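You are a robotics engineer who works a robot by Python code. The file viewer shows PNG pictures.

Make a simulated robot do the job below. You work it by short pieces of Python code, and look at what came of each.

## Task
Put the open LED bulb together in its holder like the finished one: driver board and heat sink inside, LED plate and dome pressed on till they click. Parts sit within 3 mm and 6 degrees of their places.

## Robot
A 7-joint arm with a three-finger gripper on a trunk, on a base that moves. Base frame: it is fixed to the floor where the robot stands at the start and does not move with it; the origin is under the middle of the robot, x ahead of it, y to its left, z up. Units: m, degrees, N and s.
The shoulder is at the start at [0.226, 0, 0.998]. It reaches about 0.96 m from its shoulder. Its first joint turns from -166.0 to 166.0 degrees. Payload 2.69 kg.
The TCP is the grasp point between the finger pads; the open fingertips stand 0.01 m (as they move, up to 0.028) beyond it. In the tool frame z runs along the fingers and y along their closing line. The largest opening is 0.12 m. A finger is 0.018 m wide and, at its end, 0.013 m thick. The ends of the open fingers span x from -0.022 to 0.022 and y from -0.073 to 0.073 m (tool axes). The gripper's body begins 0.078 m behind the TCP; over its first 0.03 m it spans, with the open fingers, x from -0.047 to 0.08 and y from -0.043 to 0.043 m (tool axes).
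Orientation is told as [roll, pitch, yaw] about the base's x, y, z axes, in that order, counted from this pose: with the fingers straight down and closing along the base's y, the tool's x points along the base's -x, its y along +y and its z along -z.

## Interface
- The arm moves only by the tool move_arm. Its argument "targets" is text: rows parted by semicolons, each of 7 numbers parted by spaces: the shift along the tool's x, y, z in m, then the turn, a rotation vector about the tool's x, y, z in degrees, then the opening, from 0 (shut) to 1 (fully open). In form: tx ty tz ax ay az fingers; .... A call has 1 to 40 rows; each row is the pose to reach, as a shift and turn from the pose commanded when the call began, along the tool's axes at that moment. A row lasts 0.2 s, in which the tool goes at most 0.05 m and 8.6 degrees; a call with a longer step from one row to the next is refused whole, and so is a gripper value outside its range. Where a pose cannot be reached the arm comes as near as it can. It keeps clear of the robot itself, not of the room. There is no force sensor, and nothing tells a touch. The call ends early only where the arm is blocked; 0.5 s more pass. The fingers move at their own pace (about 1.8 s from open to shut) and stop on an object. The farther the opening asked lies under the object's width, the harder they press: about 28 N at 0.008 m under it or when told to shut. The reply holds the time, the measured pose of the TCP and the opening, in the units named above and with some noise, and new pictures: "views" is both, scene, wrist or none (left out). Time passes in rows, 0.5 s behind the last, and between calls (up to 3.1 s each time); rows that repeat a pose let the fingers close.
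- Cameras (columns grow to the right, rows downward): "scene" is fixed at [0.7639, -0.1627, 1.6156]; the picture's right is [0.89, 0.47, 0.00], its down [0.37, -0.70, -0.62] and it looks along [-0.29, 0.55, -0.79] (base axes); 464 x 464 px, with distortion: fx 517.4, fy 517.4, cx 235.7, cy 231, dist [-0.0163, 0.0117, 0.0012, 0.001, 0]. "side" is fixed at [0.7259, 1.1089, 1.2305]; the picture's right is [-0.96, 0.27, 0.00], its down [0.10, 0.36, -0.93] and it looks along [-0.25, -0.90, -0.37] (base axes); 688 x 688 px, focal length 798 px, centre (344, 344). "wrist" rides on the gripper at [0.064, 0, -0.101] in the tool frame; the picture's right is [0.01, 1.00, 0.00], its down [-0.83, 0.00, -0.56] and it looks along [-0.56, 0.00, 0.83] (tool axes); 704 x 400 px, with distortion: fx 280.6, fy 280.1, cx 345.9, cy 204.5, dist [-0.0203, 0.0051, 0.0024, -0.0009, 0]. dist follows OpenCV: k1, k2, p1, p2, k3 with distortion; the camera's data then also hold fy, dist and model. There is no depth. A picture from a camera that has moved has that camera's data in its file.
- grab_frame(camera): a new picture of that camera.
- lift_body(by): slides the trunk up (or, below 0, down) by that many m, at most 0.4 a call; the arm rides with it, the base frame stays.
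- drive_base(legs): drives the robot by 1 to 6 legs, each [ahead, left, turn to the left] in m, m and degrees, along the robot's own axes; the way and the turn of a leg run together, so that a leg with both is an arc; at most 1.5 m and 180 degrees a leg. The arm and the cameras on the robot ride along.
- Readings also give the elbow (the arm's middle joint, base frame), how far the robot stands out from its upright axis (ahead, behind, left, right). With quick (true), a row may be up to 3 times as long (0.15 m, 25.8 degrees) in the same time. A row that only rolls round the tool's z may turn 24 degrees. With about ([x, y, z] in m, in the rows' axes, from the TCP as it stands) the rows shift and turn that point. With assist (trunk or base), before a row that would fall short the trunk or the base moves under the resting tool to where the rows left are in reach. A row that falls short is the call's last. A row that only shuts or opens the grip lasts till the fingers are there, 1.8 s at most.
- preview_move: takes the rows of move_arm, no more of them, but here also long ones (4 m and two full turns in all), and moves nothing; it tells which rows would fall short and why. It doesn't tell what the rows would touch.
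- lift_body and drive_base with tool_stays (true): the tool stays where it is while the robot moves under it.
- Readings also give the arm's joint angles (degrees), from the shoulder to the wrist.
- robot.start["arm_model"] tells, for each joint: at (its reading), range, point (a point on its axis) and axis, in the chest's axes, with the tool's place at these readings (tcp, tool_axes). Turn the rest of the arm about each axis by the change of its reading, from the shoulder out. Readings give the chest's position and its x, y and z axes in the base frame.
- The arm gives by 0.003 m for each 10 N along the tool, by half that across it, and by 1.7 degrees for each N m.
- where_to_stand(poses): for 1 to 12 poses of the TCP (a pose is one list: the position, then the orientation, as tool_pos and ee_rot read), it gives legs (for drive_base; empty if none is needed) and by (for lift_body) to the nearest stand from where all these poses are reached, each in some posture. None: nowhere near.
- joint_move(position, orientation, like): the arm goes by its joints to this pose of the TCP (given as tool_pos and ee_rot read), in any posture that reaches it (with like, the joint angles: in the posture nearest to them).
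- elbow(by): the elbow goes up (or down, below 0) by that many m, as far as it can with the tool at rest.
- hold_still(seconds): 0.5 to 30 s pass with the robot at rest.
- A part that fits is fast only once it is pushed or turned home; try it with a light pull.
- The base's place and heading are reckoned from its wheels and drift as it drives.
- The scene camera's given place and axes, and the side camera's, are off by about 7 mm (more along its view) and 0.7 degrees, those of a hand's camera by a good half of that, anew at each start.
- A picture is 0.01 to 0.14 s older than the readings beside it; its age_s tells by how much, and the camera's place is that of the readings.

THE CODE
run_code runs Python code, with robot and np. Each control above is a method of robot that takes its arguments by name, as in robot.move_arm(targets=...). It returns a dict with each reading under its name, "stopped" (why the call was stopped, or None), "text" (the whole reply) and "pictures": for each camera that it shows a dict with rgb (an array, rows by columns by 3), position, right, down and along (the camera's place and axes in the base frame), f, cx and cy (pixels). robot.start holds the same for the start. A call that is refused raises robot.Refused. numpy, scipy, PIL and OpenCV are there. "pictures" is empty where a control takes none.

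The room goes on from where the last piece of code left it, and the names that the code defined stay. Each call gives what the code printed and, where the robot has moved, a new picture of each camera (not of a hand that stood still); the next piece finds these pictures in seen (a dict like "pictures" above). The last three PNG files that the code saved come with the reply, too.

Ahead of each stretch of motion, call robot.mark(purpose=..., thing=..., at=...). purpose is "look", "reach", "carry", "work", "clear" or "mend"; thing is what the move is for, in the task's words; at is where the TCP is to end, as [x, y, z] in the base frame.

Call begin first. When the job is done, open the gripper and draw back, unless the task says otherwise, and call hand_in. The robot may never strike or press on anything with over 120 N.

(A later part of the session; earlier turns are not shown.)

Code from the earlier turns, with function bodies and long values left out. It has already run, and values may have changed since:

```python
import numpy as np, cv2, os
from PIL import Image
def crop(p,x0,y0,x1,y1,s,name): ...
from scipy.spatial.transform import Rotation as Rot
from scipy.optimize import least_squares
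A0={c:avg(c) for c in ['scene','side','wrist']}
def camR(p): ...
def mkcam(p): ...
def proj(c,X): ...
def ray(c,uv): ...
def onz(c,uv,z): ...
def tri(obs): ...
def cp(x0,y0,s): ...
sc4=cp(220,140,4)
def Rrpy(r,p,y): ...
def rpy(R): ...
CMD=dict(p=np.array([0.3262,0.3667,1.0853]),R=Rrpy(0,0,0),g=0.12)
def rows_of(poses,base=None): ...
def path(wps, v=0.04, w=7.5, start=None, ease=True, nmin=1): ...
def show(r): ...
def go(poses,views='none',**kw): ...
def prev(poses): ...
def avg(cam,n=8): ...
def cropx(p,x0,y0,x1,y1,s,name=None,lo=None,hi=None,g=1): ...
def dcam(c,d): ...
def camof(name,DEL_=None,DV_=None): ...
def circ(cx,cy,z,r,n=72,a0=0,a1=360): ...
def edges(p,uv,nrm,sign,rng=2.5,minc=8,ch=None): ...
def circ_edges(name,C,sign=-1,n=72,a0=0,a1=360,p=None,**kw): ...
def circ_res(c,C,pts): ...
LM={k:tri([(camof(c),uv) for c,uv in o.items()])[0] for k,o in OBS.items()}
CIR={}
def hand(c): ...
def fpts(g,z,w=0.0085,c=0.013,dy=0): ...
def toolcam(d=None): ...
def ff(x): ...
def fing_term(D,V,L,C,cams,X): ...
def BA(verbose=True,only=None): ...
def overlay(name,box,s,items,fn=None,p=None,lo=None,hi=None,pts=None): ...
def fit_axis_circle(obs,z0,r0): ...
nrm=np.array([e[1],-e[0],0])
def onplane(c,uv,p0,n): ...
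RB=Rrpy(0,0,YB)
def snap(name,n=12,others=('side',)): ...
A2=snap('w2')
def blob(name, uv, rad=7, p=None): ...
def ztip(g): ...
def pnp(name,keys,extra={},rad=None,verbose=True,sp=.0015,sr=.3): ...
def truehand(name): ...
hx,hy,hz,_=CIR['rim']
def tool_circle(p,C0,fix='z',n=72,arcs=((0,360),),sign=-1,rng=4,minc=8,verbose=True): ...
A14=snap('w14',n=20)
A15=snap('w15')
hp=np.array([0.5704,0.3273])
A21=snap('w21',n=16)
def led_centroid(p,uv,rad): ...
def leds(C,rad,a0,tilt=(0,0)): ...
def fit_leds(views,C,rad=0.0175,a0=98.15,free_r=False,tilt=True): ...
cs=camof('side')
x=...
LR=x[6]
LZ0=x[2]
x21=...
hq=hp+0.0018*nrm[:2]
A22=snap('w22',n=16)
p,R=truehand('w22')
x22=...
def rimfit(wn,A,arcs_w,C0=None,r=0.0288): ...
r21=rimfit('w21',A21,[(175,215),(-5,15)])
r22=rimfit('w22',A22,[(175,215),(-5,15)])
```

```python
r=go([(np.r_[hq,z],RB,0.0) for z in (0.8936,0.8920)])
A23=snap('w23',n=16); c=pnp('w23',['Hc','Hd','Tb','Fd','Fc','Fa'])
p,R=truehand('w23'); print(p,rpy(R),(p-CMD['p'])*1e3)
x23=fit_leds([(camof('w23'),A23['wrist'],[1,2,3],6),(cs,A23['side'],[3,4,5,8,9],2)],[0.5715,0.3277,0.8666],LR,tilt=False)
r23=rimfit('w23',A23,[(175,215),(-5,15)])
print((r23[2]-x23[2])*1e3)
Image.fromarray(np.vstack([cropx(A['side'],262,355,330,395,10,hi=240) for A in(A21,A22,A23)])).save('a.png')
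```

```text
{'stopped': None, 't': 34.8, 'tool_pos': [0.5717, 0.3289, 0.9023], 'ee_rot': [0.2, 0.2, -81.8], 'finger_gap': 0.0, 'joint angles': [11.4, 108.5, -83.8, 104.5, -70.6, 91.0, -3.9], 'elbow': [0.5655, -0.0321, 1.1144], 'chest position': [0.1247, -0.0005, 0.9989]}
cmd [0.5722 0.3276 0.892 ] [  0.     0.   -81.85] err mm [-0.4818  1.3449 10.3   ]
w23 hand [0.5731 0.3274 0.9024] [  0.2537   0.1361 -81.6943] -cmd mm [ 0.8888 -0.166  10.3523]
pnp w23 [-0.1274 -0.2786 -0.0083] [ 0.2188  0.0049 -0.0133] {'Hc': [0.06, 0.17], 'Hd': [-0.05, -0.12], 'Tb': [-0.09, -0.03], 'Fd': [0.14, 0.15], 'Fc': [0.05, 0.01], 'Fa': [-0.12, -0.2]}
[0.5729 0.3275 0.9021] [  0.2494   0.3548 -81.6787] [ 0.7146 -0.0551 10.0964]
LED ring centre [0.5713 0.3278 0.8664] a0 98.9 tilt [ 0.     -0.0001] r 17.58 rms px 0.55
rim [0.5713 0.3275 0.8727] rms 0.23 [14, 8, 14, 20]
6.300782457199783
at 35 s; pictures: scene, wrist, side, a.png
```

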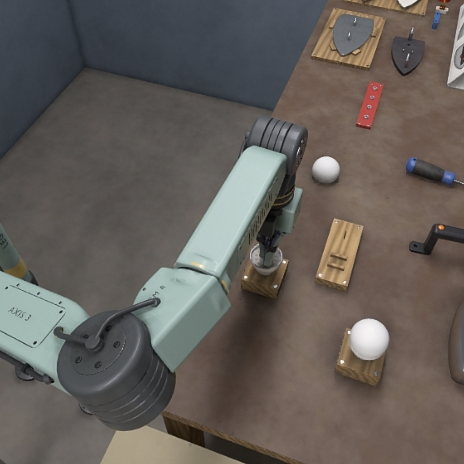

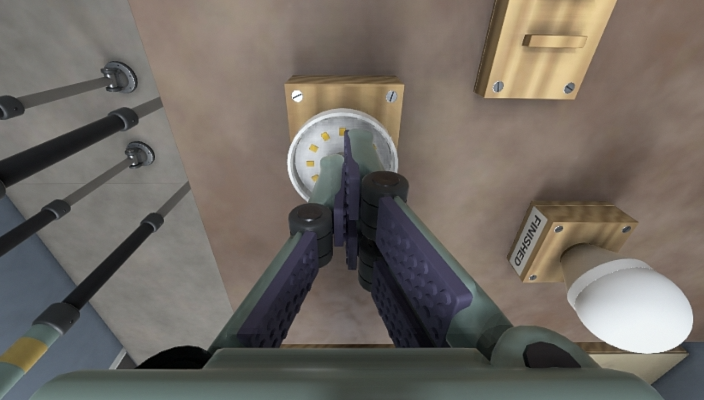

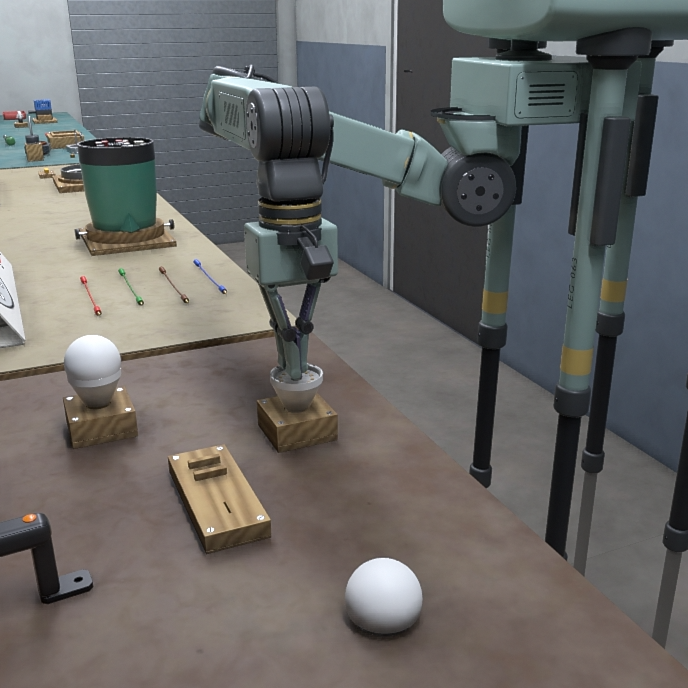

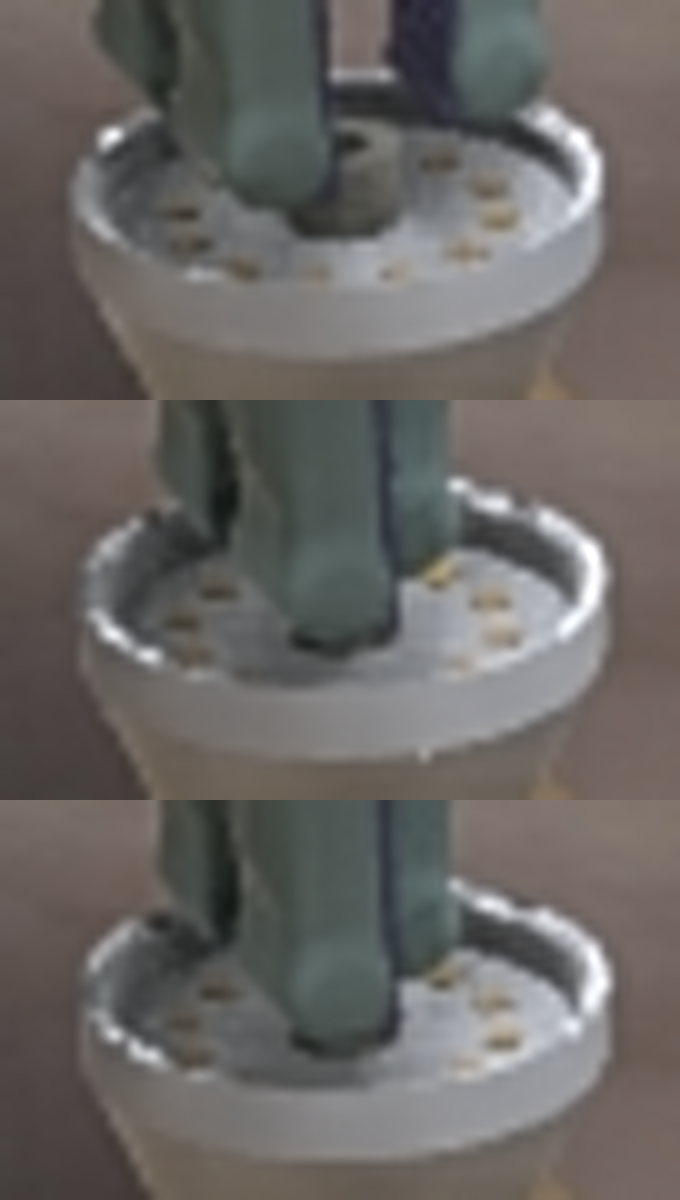

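```python
hp=np.array([0.5701,0.3276])
r=go([(np.r_[hq,0.897],RB,0.0),(np.r_[hq,0.902],RB,0.0),(np.r_[hq,0.9055],RB,0.0),(np.r_[(hq+hp)/2,0.9065],RB,0.008),(np.r_[hp,0.9065],RB,0.016)])
A24=snap('w24',n=16); c=pnp('w24',['Hc','Hd','Tb','Fd','Fc','Fa'])
p,R=truehand('w24'); print(p,rpy(R),(p-CMD['p'])*1e3)
x24=fit_leds([(camof('w24'),A24['wrist'],[0,1,2,6],6),(cs,A24['side'],[3,4,5,9,10],2)],[0.5715,0.3274,0.8666],LR,tilt=False)
r24=rimfit('w24',A24,[(175,215),(-5,15)])
print((r24[2]-x24[2])*1e3)
Image.fromarray(np.vstack([cropx(A['side'],262,350,330,395,11,hi=240) for A in(A21,A24)])).save('a.png')
overlay('w24',(266,76,426,226),7,[circ(*r24,0.0288),leds(x24[:3],LR,np.degrees(x24[3]))],'b.png')
```

```text
{'stopped': None, 't': 36.3, 'tool_pos': [0.5709, 0.3276, 0.9062], 'ee_rot': [-0.1, 0.0, -81.8], 'finger_gap': 0.0163, 'joint angles': [11.6, 109.0, -83.2, 104.6, -69.9, 91.5, -3.8], 'elbow': [0.5652, -0.0346, 1.1201], 'chest position': [0.1261, 0.0009, 0.9996]}
cmd [0.5701 0.3276 0.9065] [  0.     0.   -81.85] err mm [ 0.8  0.  -0.3]
w24 hand [0.5706 0.3272 0.9061] [ -0.0899   0.0304 -81.6395] -cmd mm [ 0.4628 -0.3717 -0.4351]
pnp w24 [ 0.365  -0.8312  0.7235] [ 0.109  -0.0128  0.0542] {'Hc': [0.01, 0.11], 'Hd': [-0.03, -0.08], 'Tb': [0.03, 0.02], 'Fd': [0.01, -0.01], 'Fc': [0.03, -0.04], 'Fa': [-0.04, -0.01]}
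[0.5709 0.3266 0.9067] [ -0.0711   0.1396 -81.6914] [ 0.7743 -1.0137  0.1643]
LED ring centre [0.572 0.327 0.866] a0 98.5 tilt [-0. -0.] r 17.58 rms px 0.32
rim [0.5721 0.3272 0.8732] rms 0.42 [10, 7, 14, 20]
7.200149873897721
at 36 s; pictures: scene, wrist, side, a.png, b.png
```

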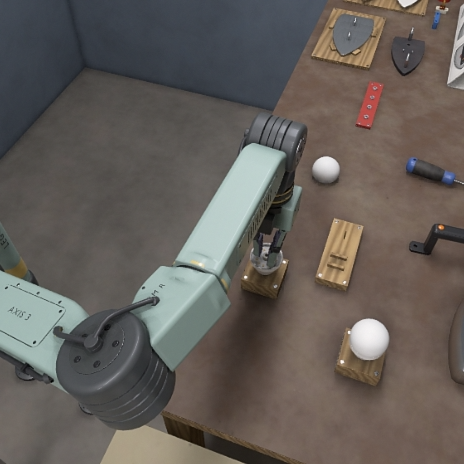

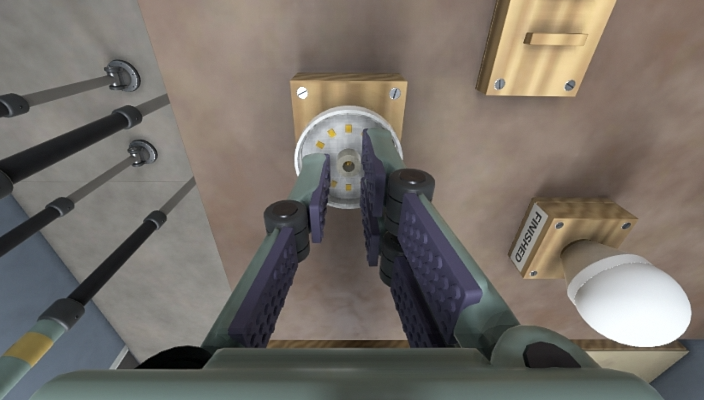

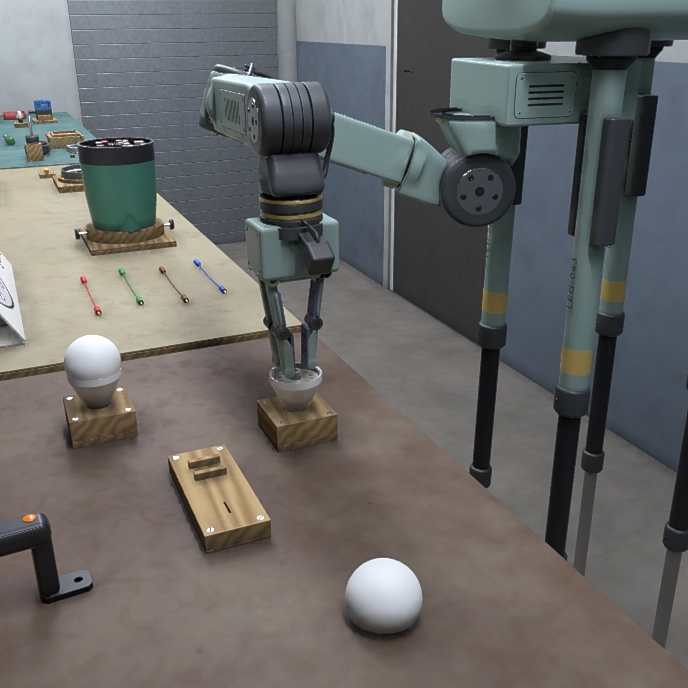

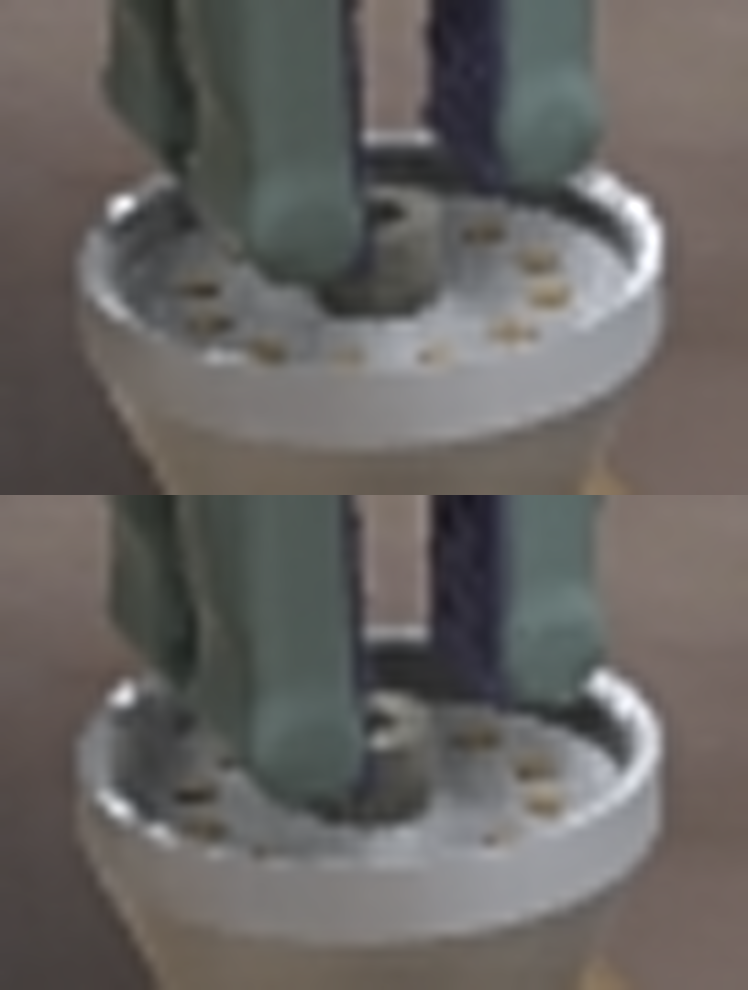

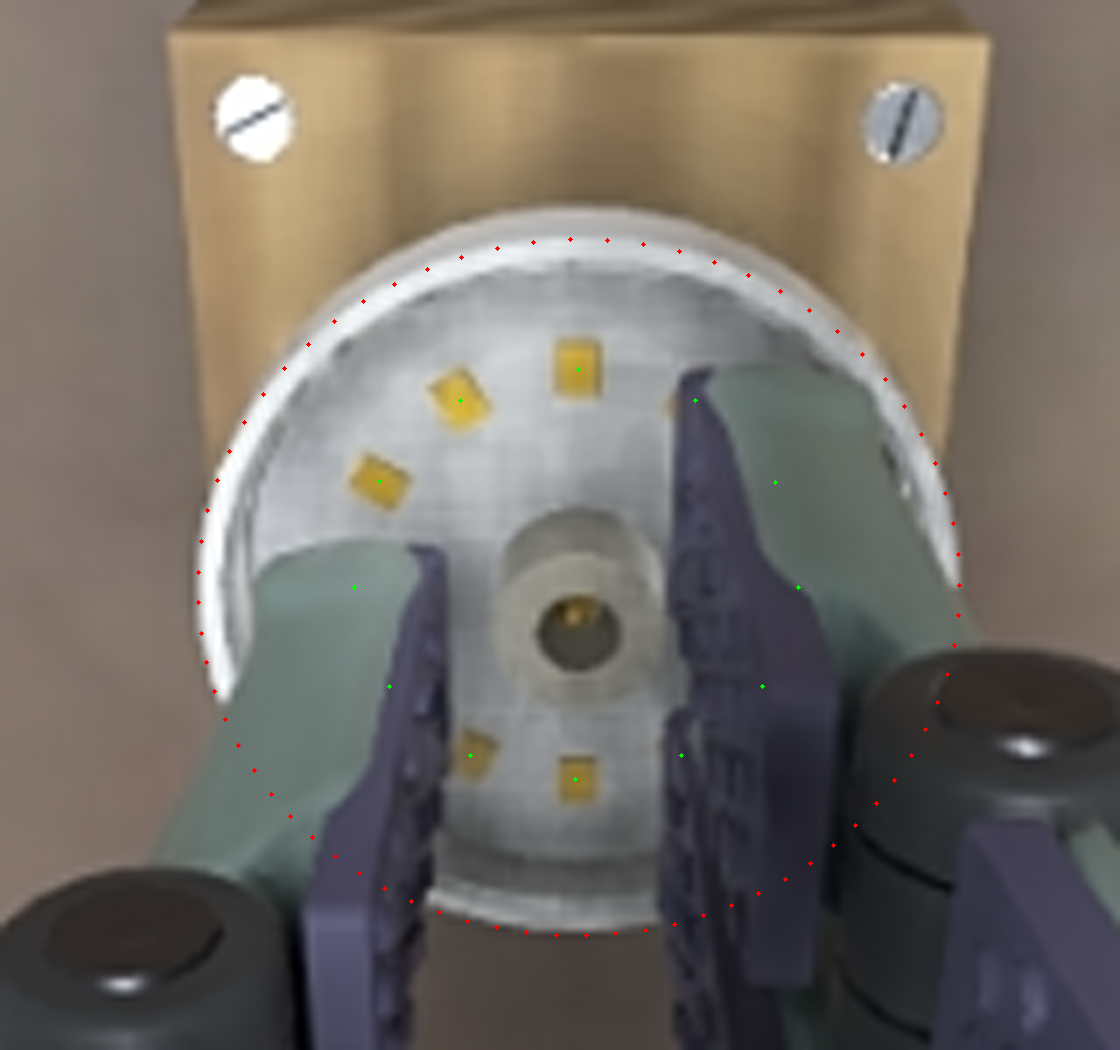

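```python
hp=hp+0.0004*nrm[:2]
r=go([(np.r_[hp,0.9035],RB,0.0145),(np.r_[hp,0.9008],RB,0.0145),(np.r_[hp,0.9008],RB,0.008)])
A25=snap('w25',n=12); c=pnp('w25',['Hc','Hd','Tb','Fd','Fc','Fa'])
p,R=truehand('w25'); print(p,rpy(R),(p-CMD['p'])*1e3)
r25=rimfit('w25',A25,[(175,215),(-5,15)])
Image.fromarray(np.vstack([cropx(A['side'],255,345,335,420,7,hi=240) for A in(A24,A25)])).save('a.png')
overlay('w25',(266,76,426,226),7,[circ(*r24,0.0288),leds(x24[:3],LR,np.degrees(x24[3]))],'b.png')
```

```text
{'stopped': None, 't': 37.4, 'tool_pos': [0.5704, 0.3278, 0.9006], 'ee_rot': [0.0, 0.0, -81.8], 'finger_gap': 0.0117, 'joint angles': [11.5, 108.6, -83.8, 104.8, -70.4, 91.0, -3.7], 'elbow': [0.5663, -0.0308, 1.1162], 'chest position': [0.126, 0.0009, 0.9996]}
cmd [0.5705 0.3277 0.9008] [  0.     0.   -81.85] err mm [-0.096   0.1433 -0.2   ]
w25 hand [0.572  0.3265 0.8997] [  0.0491   0.0331 -81.6315] -cmd mm [ 1.5157 -1.1868 -1.1364]
pnp w25 [-0.1209  0.2148  1.1852] [ 0.0894 -0.0249  0.0874] {'Hc': [0.07, 0.15], 'Hd': [-0.08, -0.15], 'Tb': [-0.03, 0.04], 'Fd': [-0.01, 0.1], 'Fc': [0.06, -0.06], 'Fa': [0.01, -0.1]}
[0.5718 0.3268 0.9007] [  0.0762   0.1231 -81.7177] [ 1.3228 -0.8213 -0.0531]
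rim [0.5724 0.3272 0.8732] rms 0.21 [13, 4, 14, 20]
at 37 s; pictures: scene, wrist, side, a.png, b.png
```

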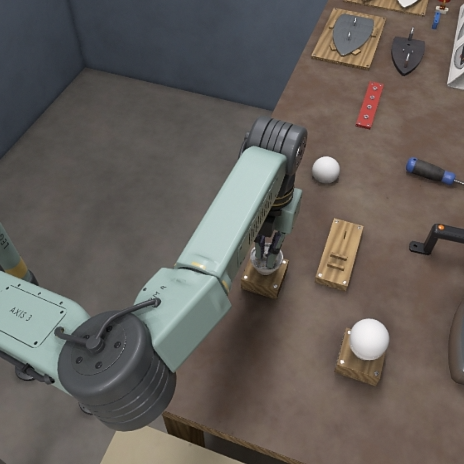

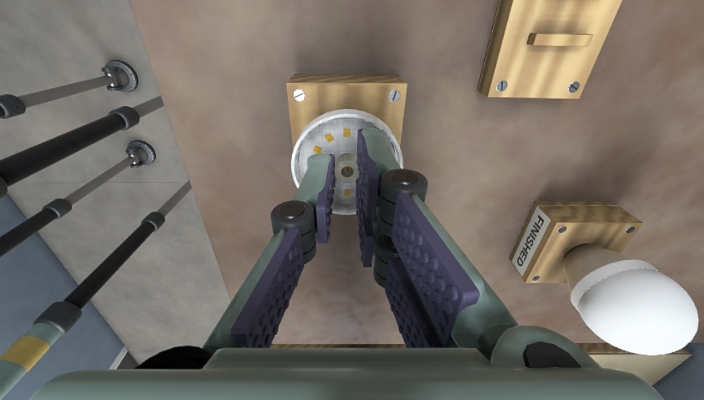

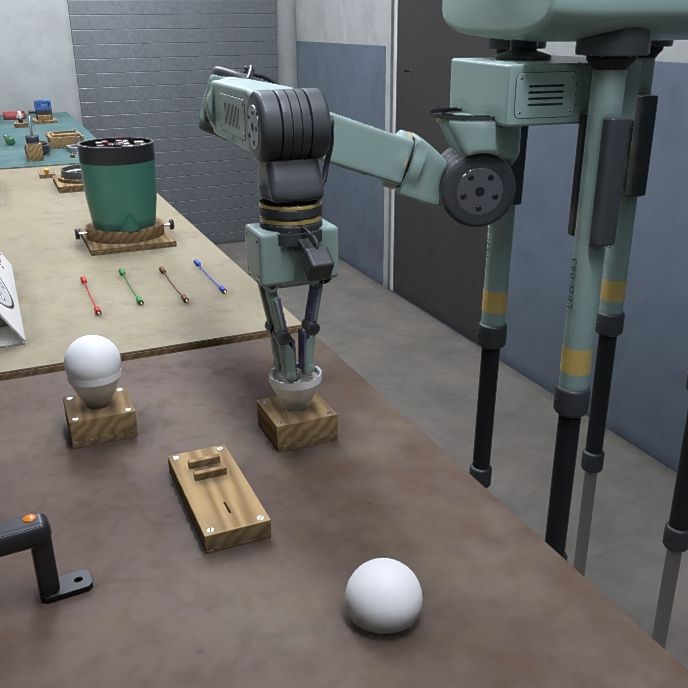

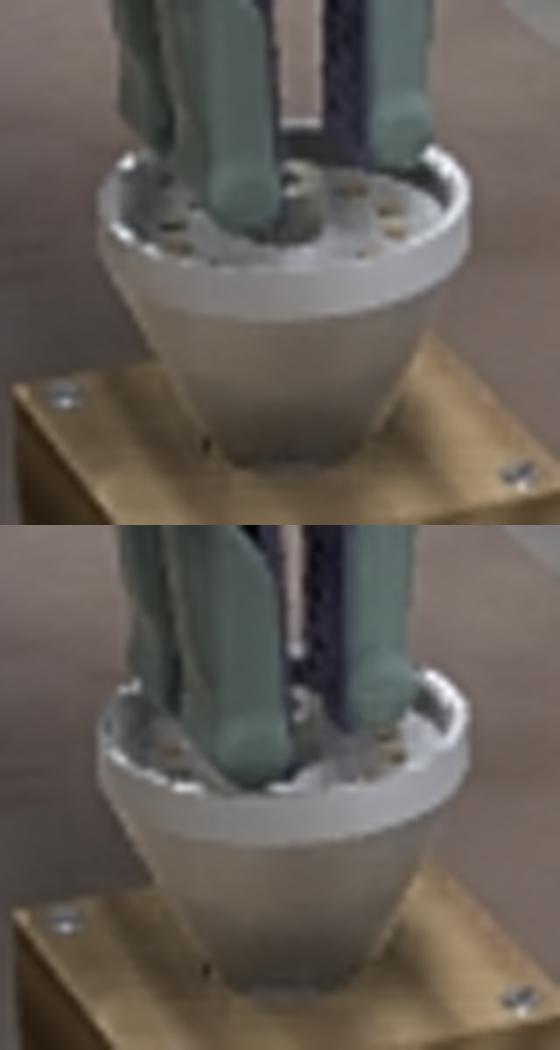

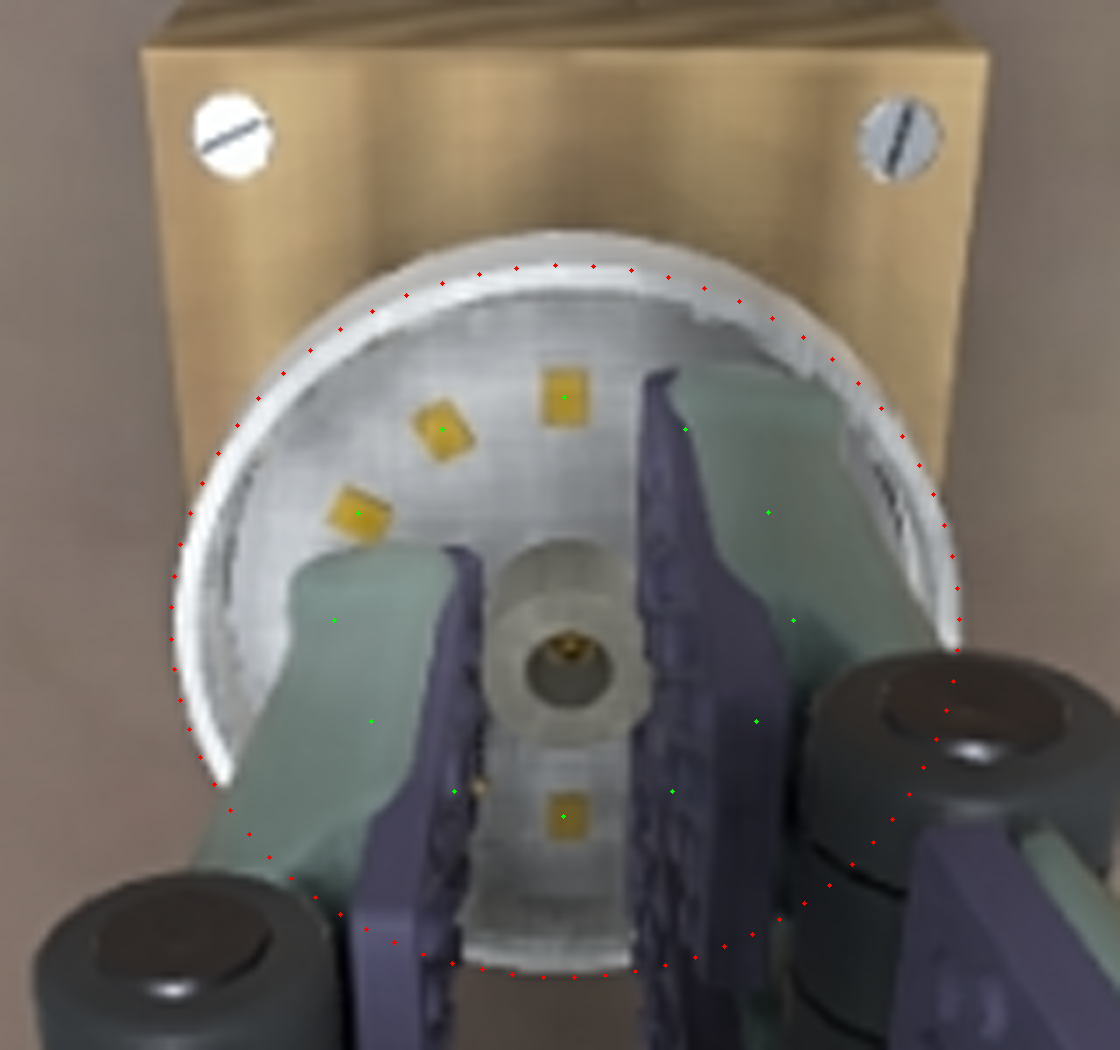

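```python
r=go([(np.r_[hp,0.9023],RB,0.008),(np.r_[hp,0.9038],RB,0.008)])
A26=snap('w26',n=12); c=pnp('w26',['Hc','Hd','Tb','Fd','Fc','Fa'])
p,R=truehand('w26'); print(p,rpy(R),(p-CMD['p'])*1e3)
r26=rimfit('w26',A26,[(175,215),(-5,15)],C0=[0.5722,0.3272,0.8755])
Image.fromarray(np.hstack([cropx(A['side'],255,345,335,425,8,hi=240) for A in(A25,A26)])).save('a.png')
Image.fromarray(np.hstack([cropx(A['wrist'],281,96,411,226,5) for A in(A25,A26)])).save('b.png')
```

```text
{'stopped': None, 't': 38.1, 'tool_pos': [0.5714, 0.3289, 0.9033], 'ee_rot': [0.0, 0.0, -81.8], 'finger_gap': 0.0117, 'joint angles': [11.4, 108.8, -83.6, 104.6, -70.2, 91.2, -3.7], 'elbow': [0.5666, -0.0339, 1.1188], 'chest position': [0.1261, 0.0009, 0.9995]}
cmd [0.5705 0.3277 0.9038] [  0.     0.   -81.85] err mm [ 0.904   1.2433 -0.5   ]
w26 hand [0.5718 0.3282 0.9023] [  0.0194   0.1223 -81.7274] -cmd mm [ 1.3358  0.5434 -1.5366]
pnp w26 [-0.3704 -0.958   0.7231] [0.0536 0.0452 0.0165] {'Hc': [0.06, 0.08], 'Hd': [-0.04, -0.05], 'Tb': [-0.02, -0.04], 'Fd': [-0.17, 0.2], 'Fc': [0.09, -0.02], 'Fa': [0.05, -0.15]}
[0.5715 0.3274 0.9029] [  0.0659   0.1761 -81.7158] [ 1.0468 -0.3053 -0.8738]
rim [0.5721 0.3276 0.8752] rms 0.17 [12, 4, 14, 19]
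at 38 s; pictures: scene, wrist, side, a.png, b.png
```

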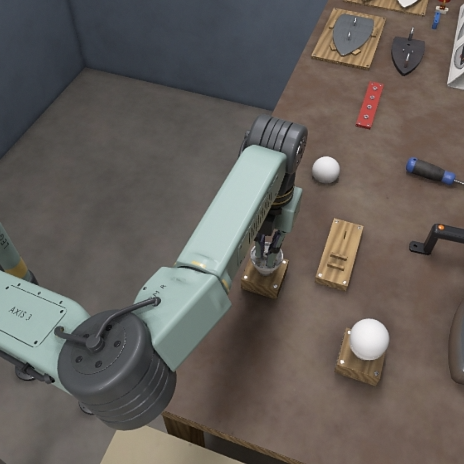

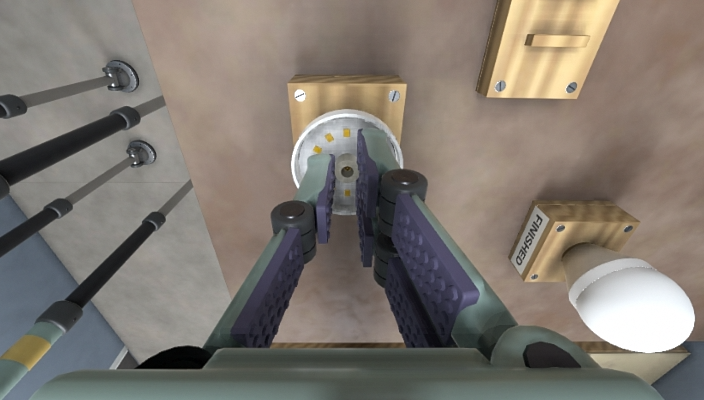

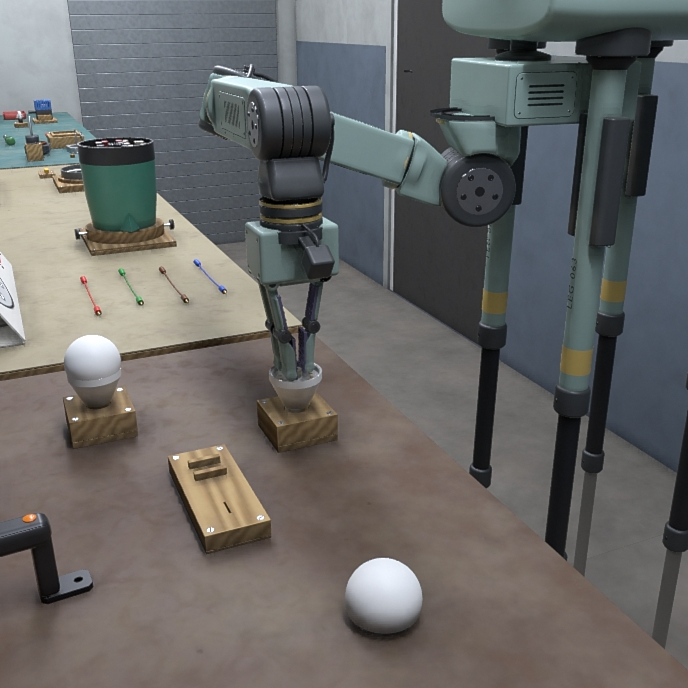

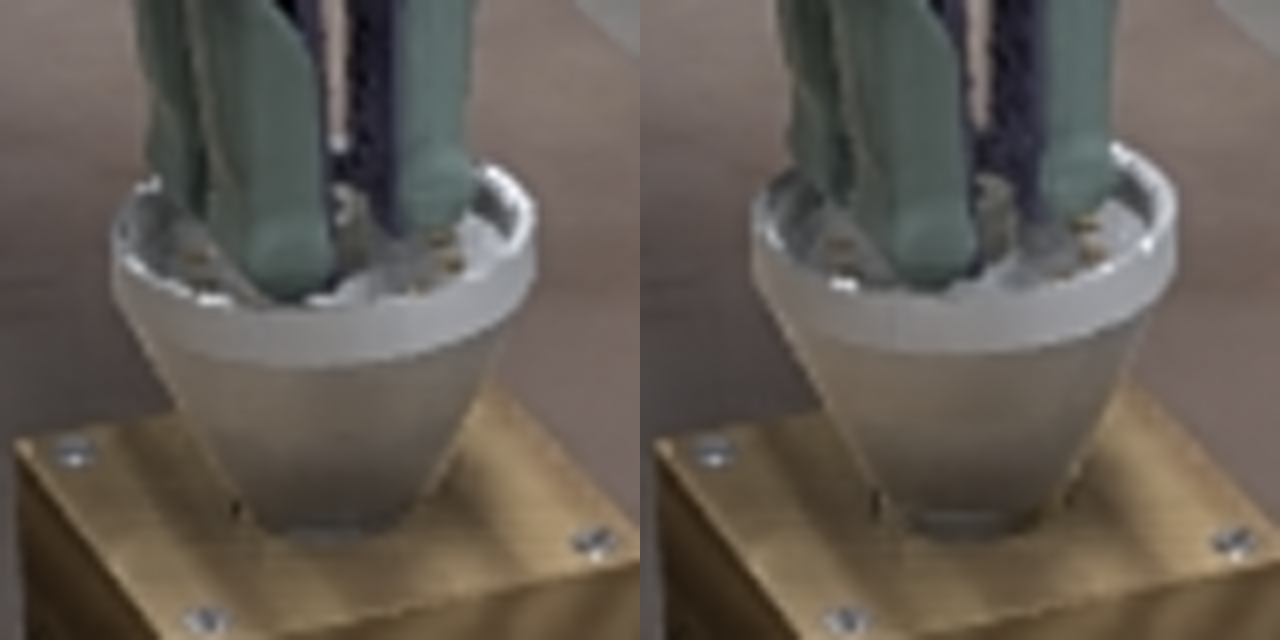

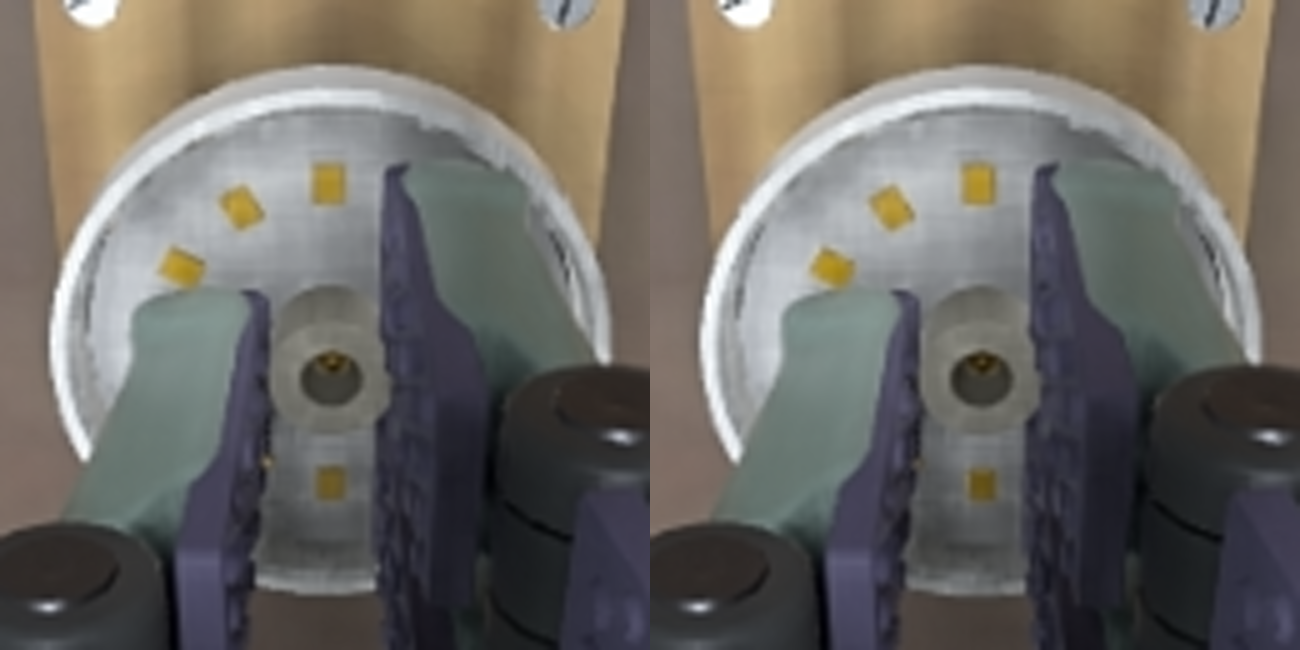

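```python
def sph_outline(c,C,r,a):
    d=C-c['pos']; D=np.linalg.norm(d); d/=D
    up=np.array([0,0,1.])-d*d[2]; up/=np.linalg.norm(up); rt=np.cross(d,up)
    cc=C-d*r*r/D; rr=r*np.sqrt(1-(r/D)**2); a=np.radians(a)
    return cc+rr*(np.cos(a)[:,None]*up+np.sin(a)[:,None]*rt)
def sph_edges(c,p_,C,r,a,rng=3,minc=6):
    uv=proj(c,sph_outline(c,C,r,a)); o=proj(c,sph_outline(c,C,r*1.02,a))-uv; o/=np.linalg.norm(o,axis=1,keepdims=True)
    return edges(p_,uv,o,-1,rng=rng,minc=minc)
def sph_res(c,C,r,pts):
    d=ray(c,pts); v=C-c['pos']; D=np.linalg.norm(v)
    return (np.arccos(d@v/D)-np.arcsin(r/D))*c['K'][0,0]
def fit_sphere(views,C,r,fixr=False,rng=5,verbose=True):
    x=np.r_[C,r]
    for it in range(3):
        ob=[(c,sph_edges(c,p_,x[:3],x[3],np.array(a,float),rng if it==0 else 1.5)) for c,p_,a in views]
        s=least_squares(lambda y:np.r_[np.concatenate([sph_res(c,y[:3],y[3],q) for c,q in ob]),(y[3]-r)/(1e-6 if fixr else 1)],x,x_scale=1e-3,loss='soft_l1',f_scale=.3); x=s.x
    if verbose: print('sphere',x,[(len(q),round(float(sph_res(c,x[:3],x[3],q).mean()),2),round(float(sph_res(c,x[:3],x[3],q).std()),2)) for c,q in ob])
    return x
csc=camof('scene'); ar=np.arange(-100,101,5)
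X0=tri([(csc,sc4(424,119)),(cs,np.array([383.5,595.5]))])[0]
DM=fit_sphere([(cs,A0['side'],ar),(csc,A0['scene'],ar)],X0,0.031)
fc=np.mean([LM[k] for k in['Fa','Fb','Fc','Fd']],0); print(fc)
FD=fit_sphere([(cs,A0['side'],np.arange(-90,91,5)),(csc,A0['scene'],np.arange(-90,91,5))],np.r_[fc[:2],0.887],0.031)
FD2=fit_sphere([(cs,A0['side'],np.arange(-90,91,5)),(camof('w14'),A14['wrist'],np.arange(-90,91,5))],FD[:3],0.031)
overlay('side',(330,545,440,645),9,[sph_outline(cs,DM[:3],DM[3],np.arange(0,360,6.)),circ(DM[0],DM[1],0.7992,0.026)],'a.png',lo=0,hi=200)
overlay('side',(50,325,140,425),9,[sph_outline(cs,FD[:3],FD[3],np.arange(0,360,6.)),circ(FD[0],FD[1],hz,0.0288)],'b.png')
overlay('w14',(530,215,690,345),7,[sph_outline(camof('w14'),FD2[:3],FD2[3],np.arange(0,360,6.)),circ(FD2[0],FD2[1],hz,0.0288)],'c.png')
```

```text
sphere [0.5702 0.6351 0.8143 0.0297] [(40, 0.0, 0.27), (41, -0.1, 0.21)]
[0.7851 0.2561 0.8305]
sphere [0.785  0.2562 0.8823 0.0297] [(33, 0.01, 0.23), (37, -0.03, 0.1)]
sphere [0.785  0.2563 0.8821 0.03  ] [(33, -0.07, 0.21), (37, 0.04, 0.07)]
at 38 s; pictures: a.png, b.png, c.png
```

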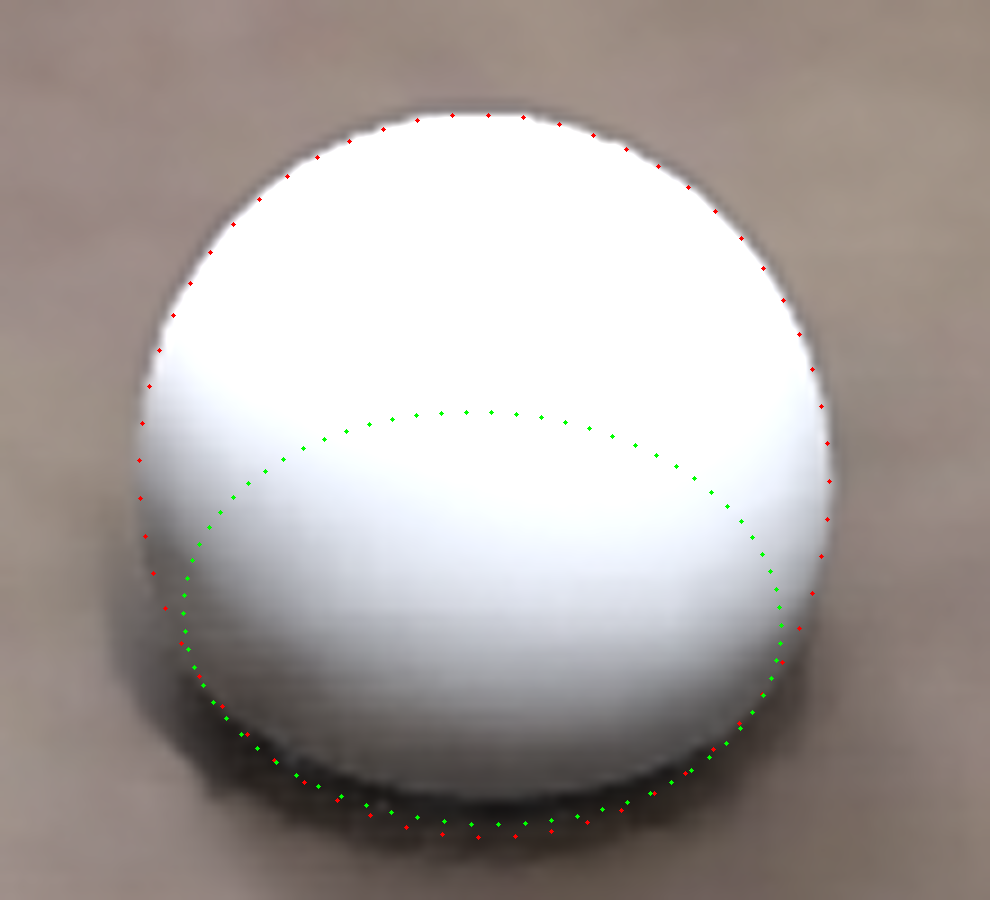

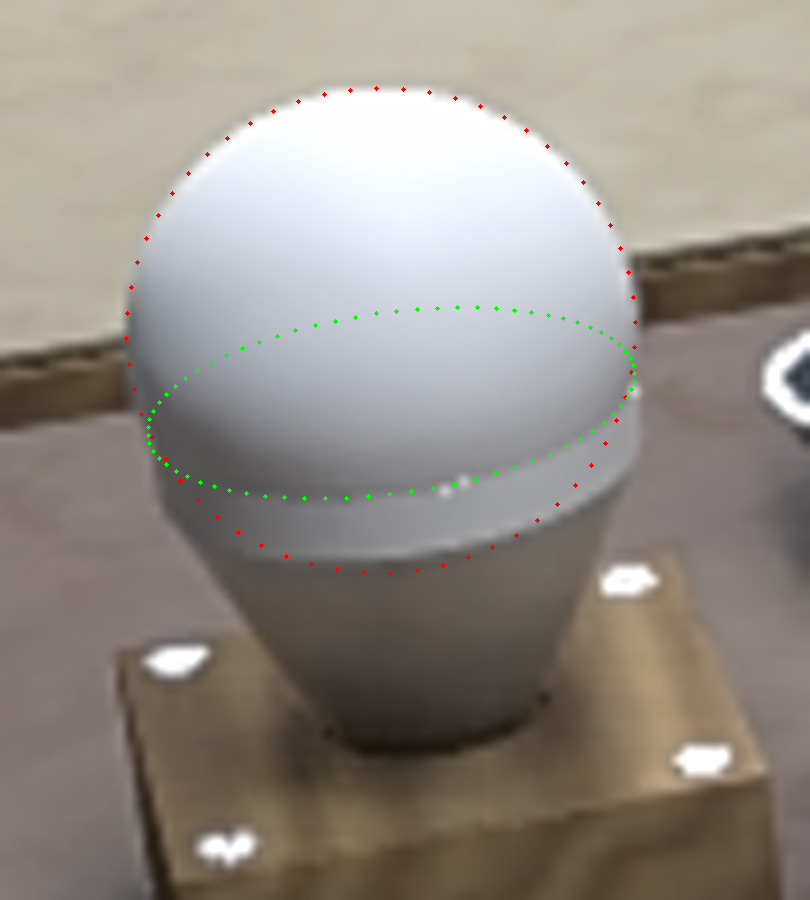

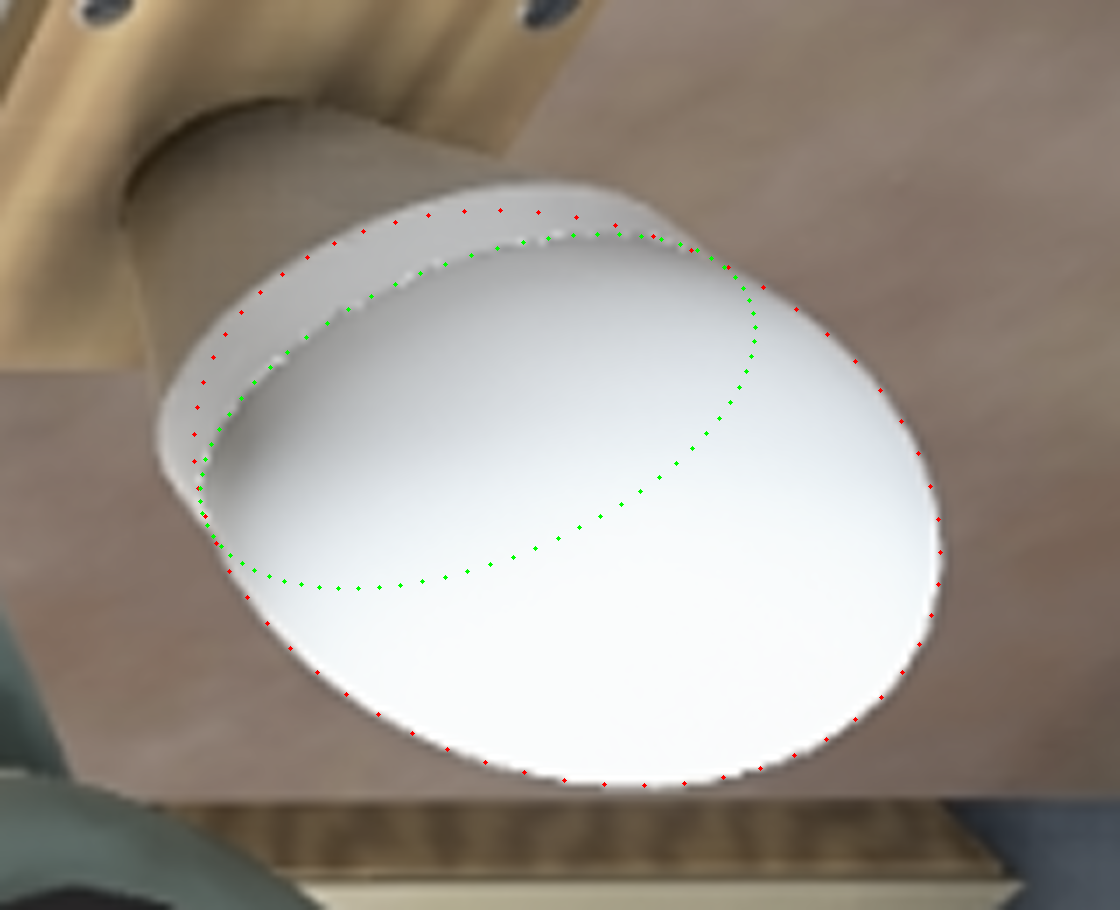

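```python
robot.mark(purpose='clear',thing='LED plate',at=[0.571,0.328,0.915])
r=go([(np.r_[hp,0.9020],RB,0.008),(np.r_[hp,0.9010],RB,0.008),(np.r_[hp,0.9010],RB,0.0145),(np.r_[hp,0.906],RB,0.0145),(np.r_[hp,0.915],RB,0.018)])
A27=snap('w27',n=8); c=pnp('w27',['Hc','Hd','Tb','Fd','Fc','Fa'])
r27=rimfit('w27',A27,[(175,215),(-5,15)],C0=[0.5722,0.3272,0.873])
dp=DM[:2]-[0.0008,-0.0003]
P=path([([0.573,0.39,0.925],RB,0.04),([0.574,0.54,0.908],RB,0.074),([dp[0]+0.001,dp[1]-0.010,0.872],RB,0.076),([*dp,0.846],RB,0.076)],v=0.04)+[(np.r_[dp,0.838],RB,0.074),(np.r_[dp,0.8350],RB,0.072)]
print(np.array([np.r_[q[0],q[2]] for q in P])); pv=prev(P)
if 'every row is in reach' in pv['text'] and abs(r27[2]-0.8731)<0.001:
    robot.mark(purpose='reach',thing='dome',at=[float(dp[0]),float(dp[1]),0.8345])
    r=go(P)
    A28=snap('w28',n=12,others=('side','scene'))
    p,R=truehand('w28')
    overlay('w28',(236,76,456,266),5,[sph_outline(camof('w28'),DM[:3],0.030,np.arange(0,360,6.))],'a.png')
    overlay('side',(310,520,460,650),7,[sph_outline(cs,DM[:3],0.030,np.arange(0,360,6.)),p+fpts(0.072,ztip(0.072),.00887)@R.T],'b.png',p=A28['side'])
```

```text
{'stopped': None, 't': 39.5, 'tool_pos': [0.5705, 0.328, 0.9153], 'ee_rot': [0.0, -0.1, -81.8], 'finger_gap': 0.0179, 'joint angles': [11.4, 109.6, -82.6, 104.0, -69.2, 92.1, -4.0], 'elbow': [0.5628, -0.0329, 1.1248], 'chest position': [0.1262, 0.0009, 0.9995]}
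cmd [0.5705 0.3277 0.915 ] [  0.     0.   -81.85] err mm [0.004  0.3433 0.3   ]
w27 hand [0.5723 0.3282 0.9137] [  0.0484  -0.0067 -81.6684] -cmd mm [ 1.7839  0.5374 -1.2917]
pnp w27 [-1.0547 -1.1177  0.9935] [0.1141 0.0183 0.0051] {'Hc': [0.02, 0.17], 'Hd': [-0.05, -0.12], 'Tb': [-0.05, 0.03], 'Fd': [0.17, 0.02], 'Fc': [0.09, -0.02], 'Fa': [-0.21, -0.09]}
rim [0.5721 0.3272 0.8733] rms 0.25 [9, 1, 14, 20]
[[0.5715 0.3478 0.9197 0.0258]
 [0.5729 0.3845 0.9249 0.0384]
 [0.5734 0.4216 0.924  0.0492]
 [0.5737 0.459  0.9207 0.0599]
 [0.5739 0.4962 0.9157 0.0686]
 [0.574  0.5326 0.9094 0.0736]
 [0.5734 0.5704 0.9007 0.075 ]
 [0.5716 0.6075 0.8859 0.0758]
 [0.57   0.6302 0.8633 0.076 ]
 [0.5694 0.6354 0.846  0.076 ]
 [0.5694 0.6354 0.838  0.074 ]
 [0.5694 0.6354 0.835  0.072 ]]
would fall short: row 10, 11, 12 (row 10: the arm is stretched; short by 0.019 m and 0.0 degrees; no clear posture reaches the last pose from here; it does with the base 0.071 m ahead and 0.071 to the left; it does with the tool turned by [12.0, -9.0, 0.0] degrees about the base axes; with assist the robot looks for a place from which the rows are in reach)
at 39 s; pictures: scene, wrist, side
```

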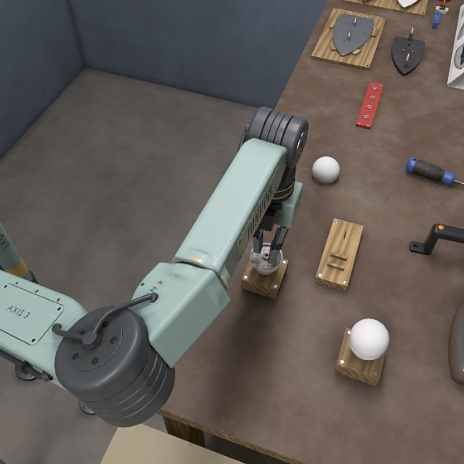

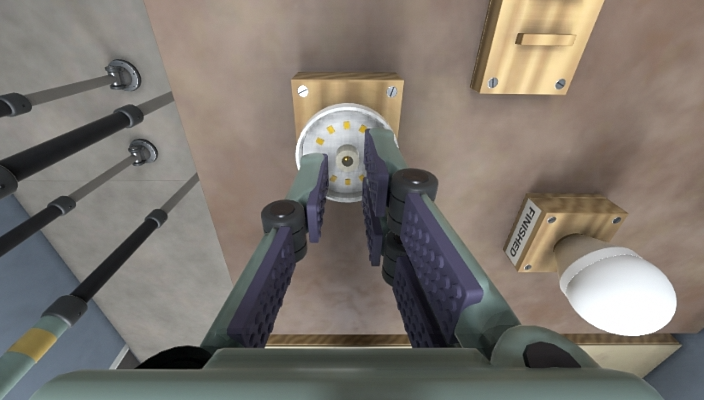

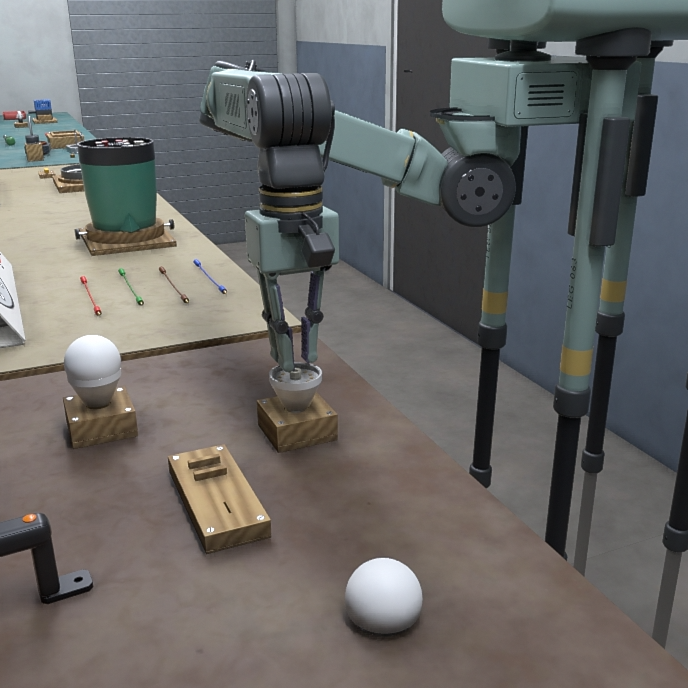

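```python
def tilted(th): return Rot.from_rotvec(nrm*np.radians(th)).as_matrix()@RB
for th in (8,10,12,15):
    RT=tilted(th); tg=DM[:3]-RT@np.array([0,0,0.0215])
    print(th,tg,rpy(RT)); prev([(tg+[0,-0.05,0.05],RT,0.075),(tg,RT,0.075),(tg+0.01*np.array([0.476,0.879,0]),RT,0.075),(tg+0.02*np.array([0.476,0.879,0]),RT,0.075)])
RT=tilted(14); tg=DM[:3]-RT@np.array([0,0,0.0215]); th_=np.array([0.5721,0.3272,0.8822])-RT@np.array([0,0,0.0215])
prev([(tg,RT,0.075),(tg+[0,-0.05,0.08],RT,0.075),(th_+[0,0,0.03],RT,0.075),(th_-[0,0,0.012],RT,0.075)])
```

```text
8 [0.5706 0.6321 0.8356] [  0.0004   8.     -81.85  ]
every row is in reach
10 [0.5707 0.6314 0.8355] [  0.0005  10.     -81.85  ]
every row is in reach
12 [0.5708 0.6307 0.8353] [  0.0006  12.     -81.8499]
every row is in reach
15 [0.571  0.6296 0.8351] [  0.0007  15.     -81.8499]
every row is in reach
every row is in reach
at 39 s; pictures: scene, wrist, side
```

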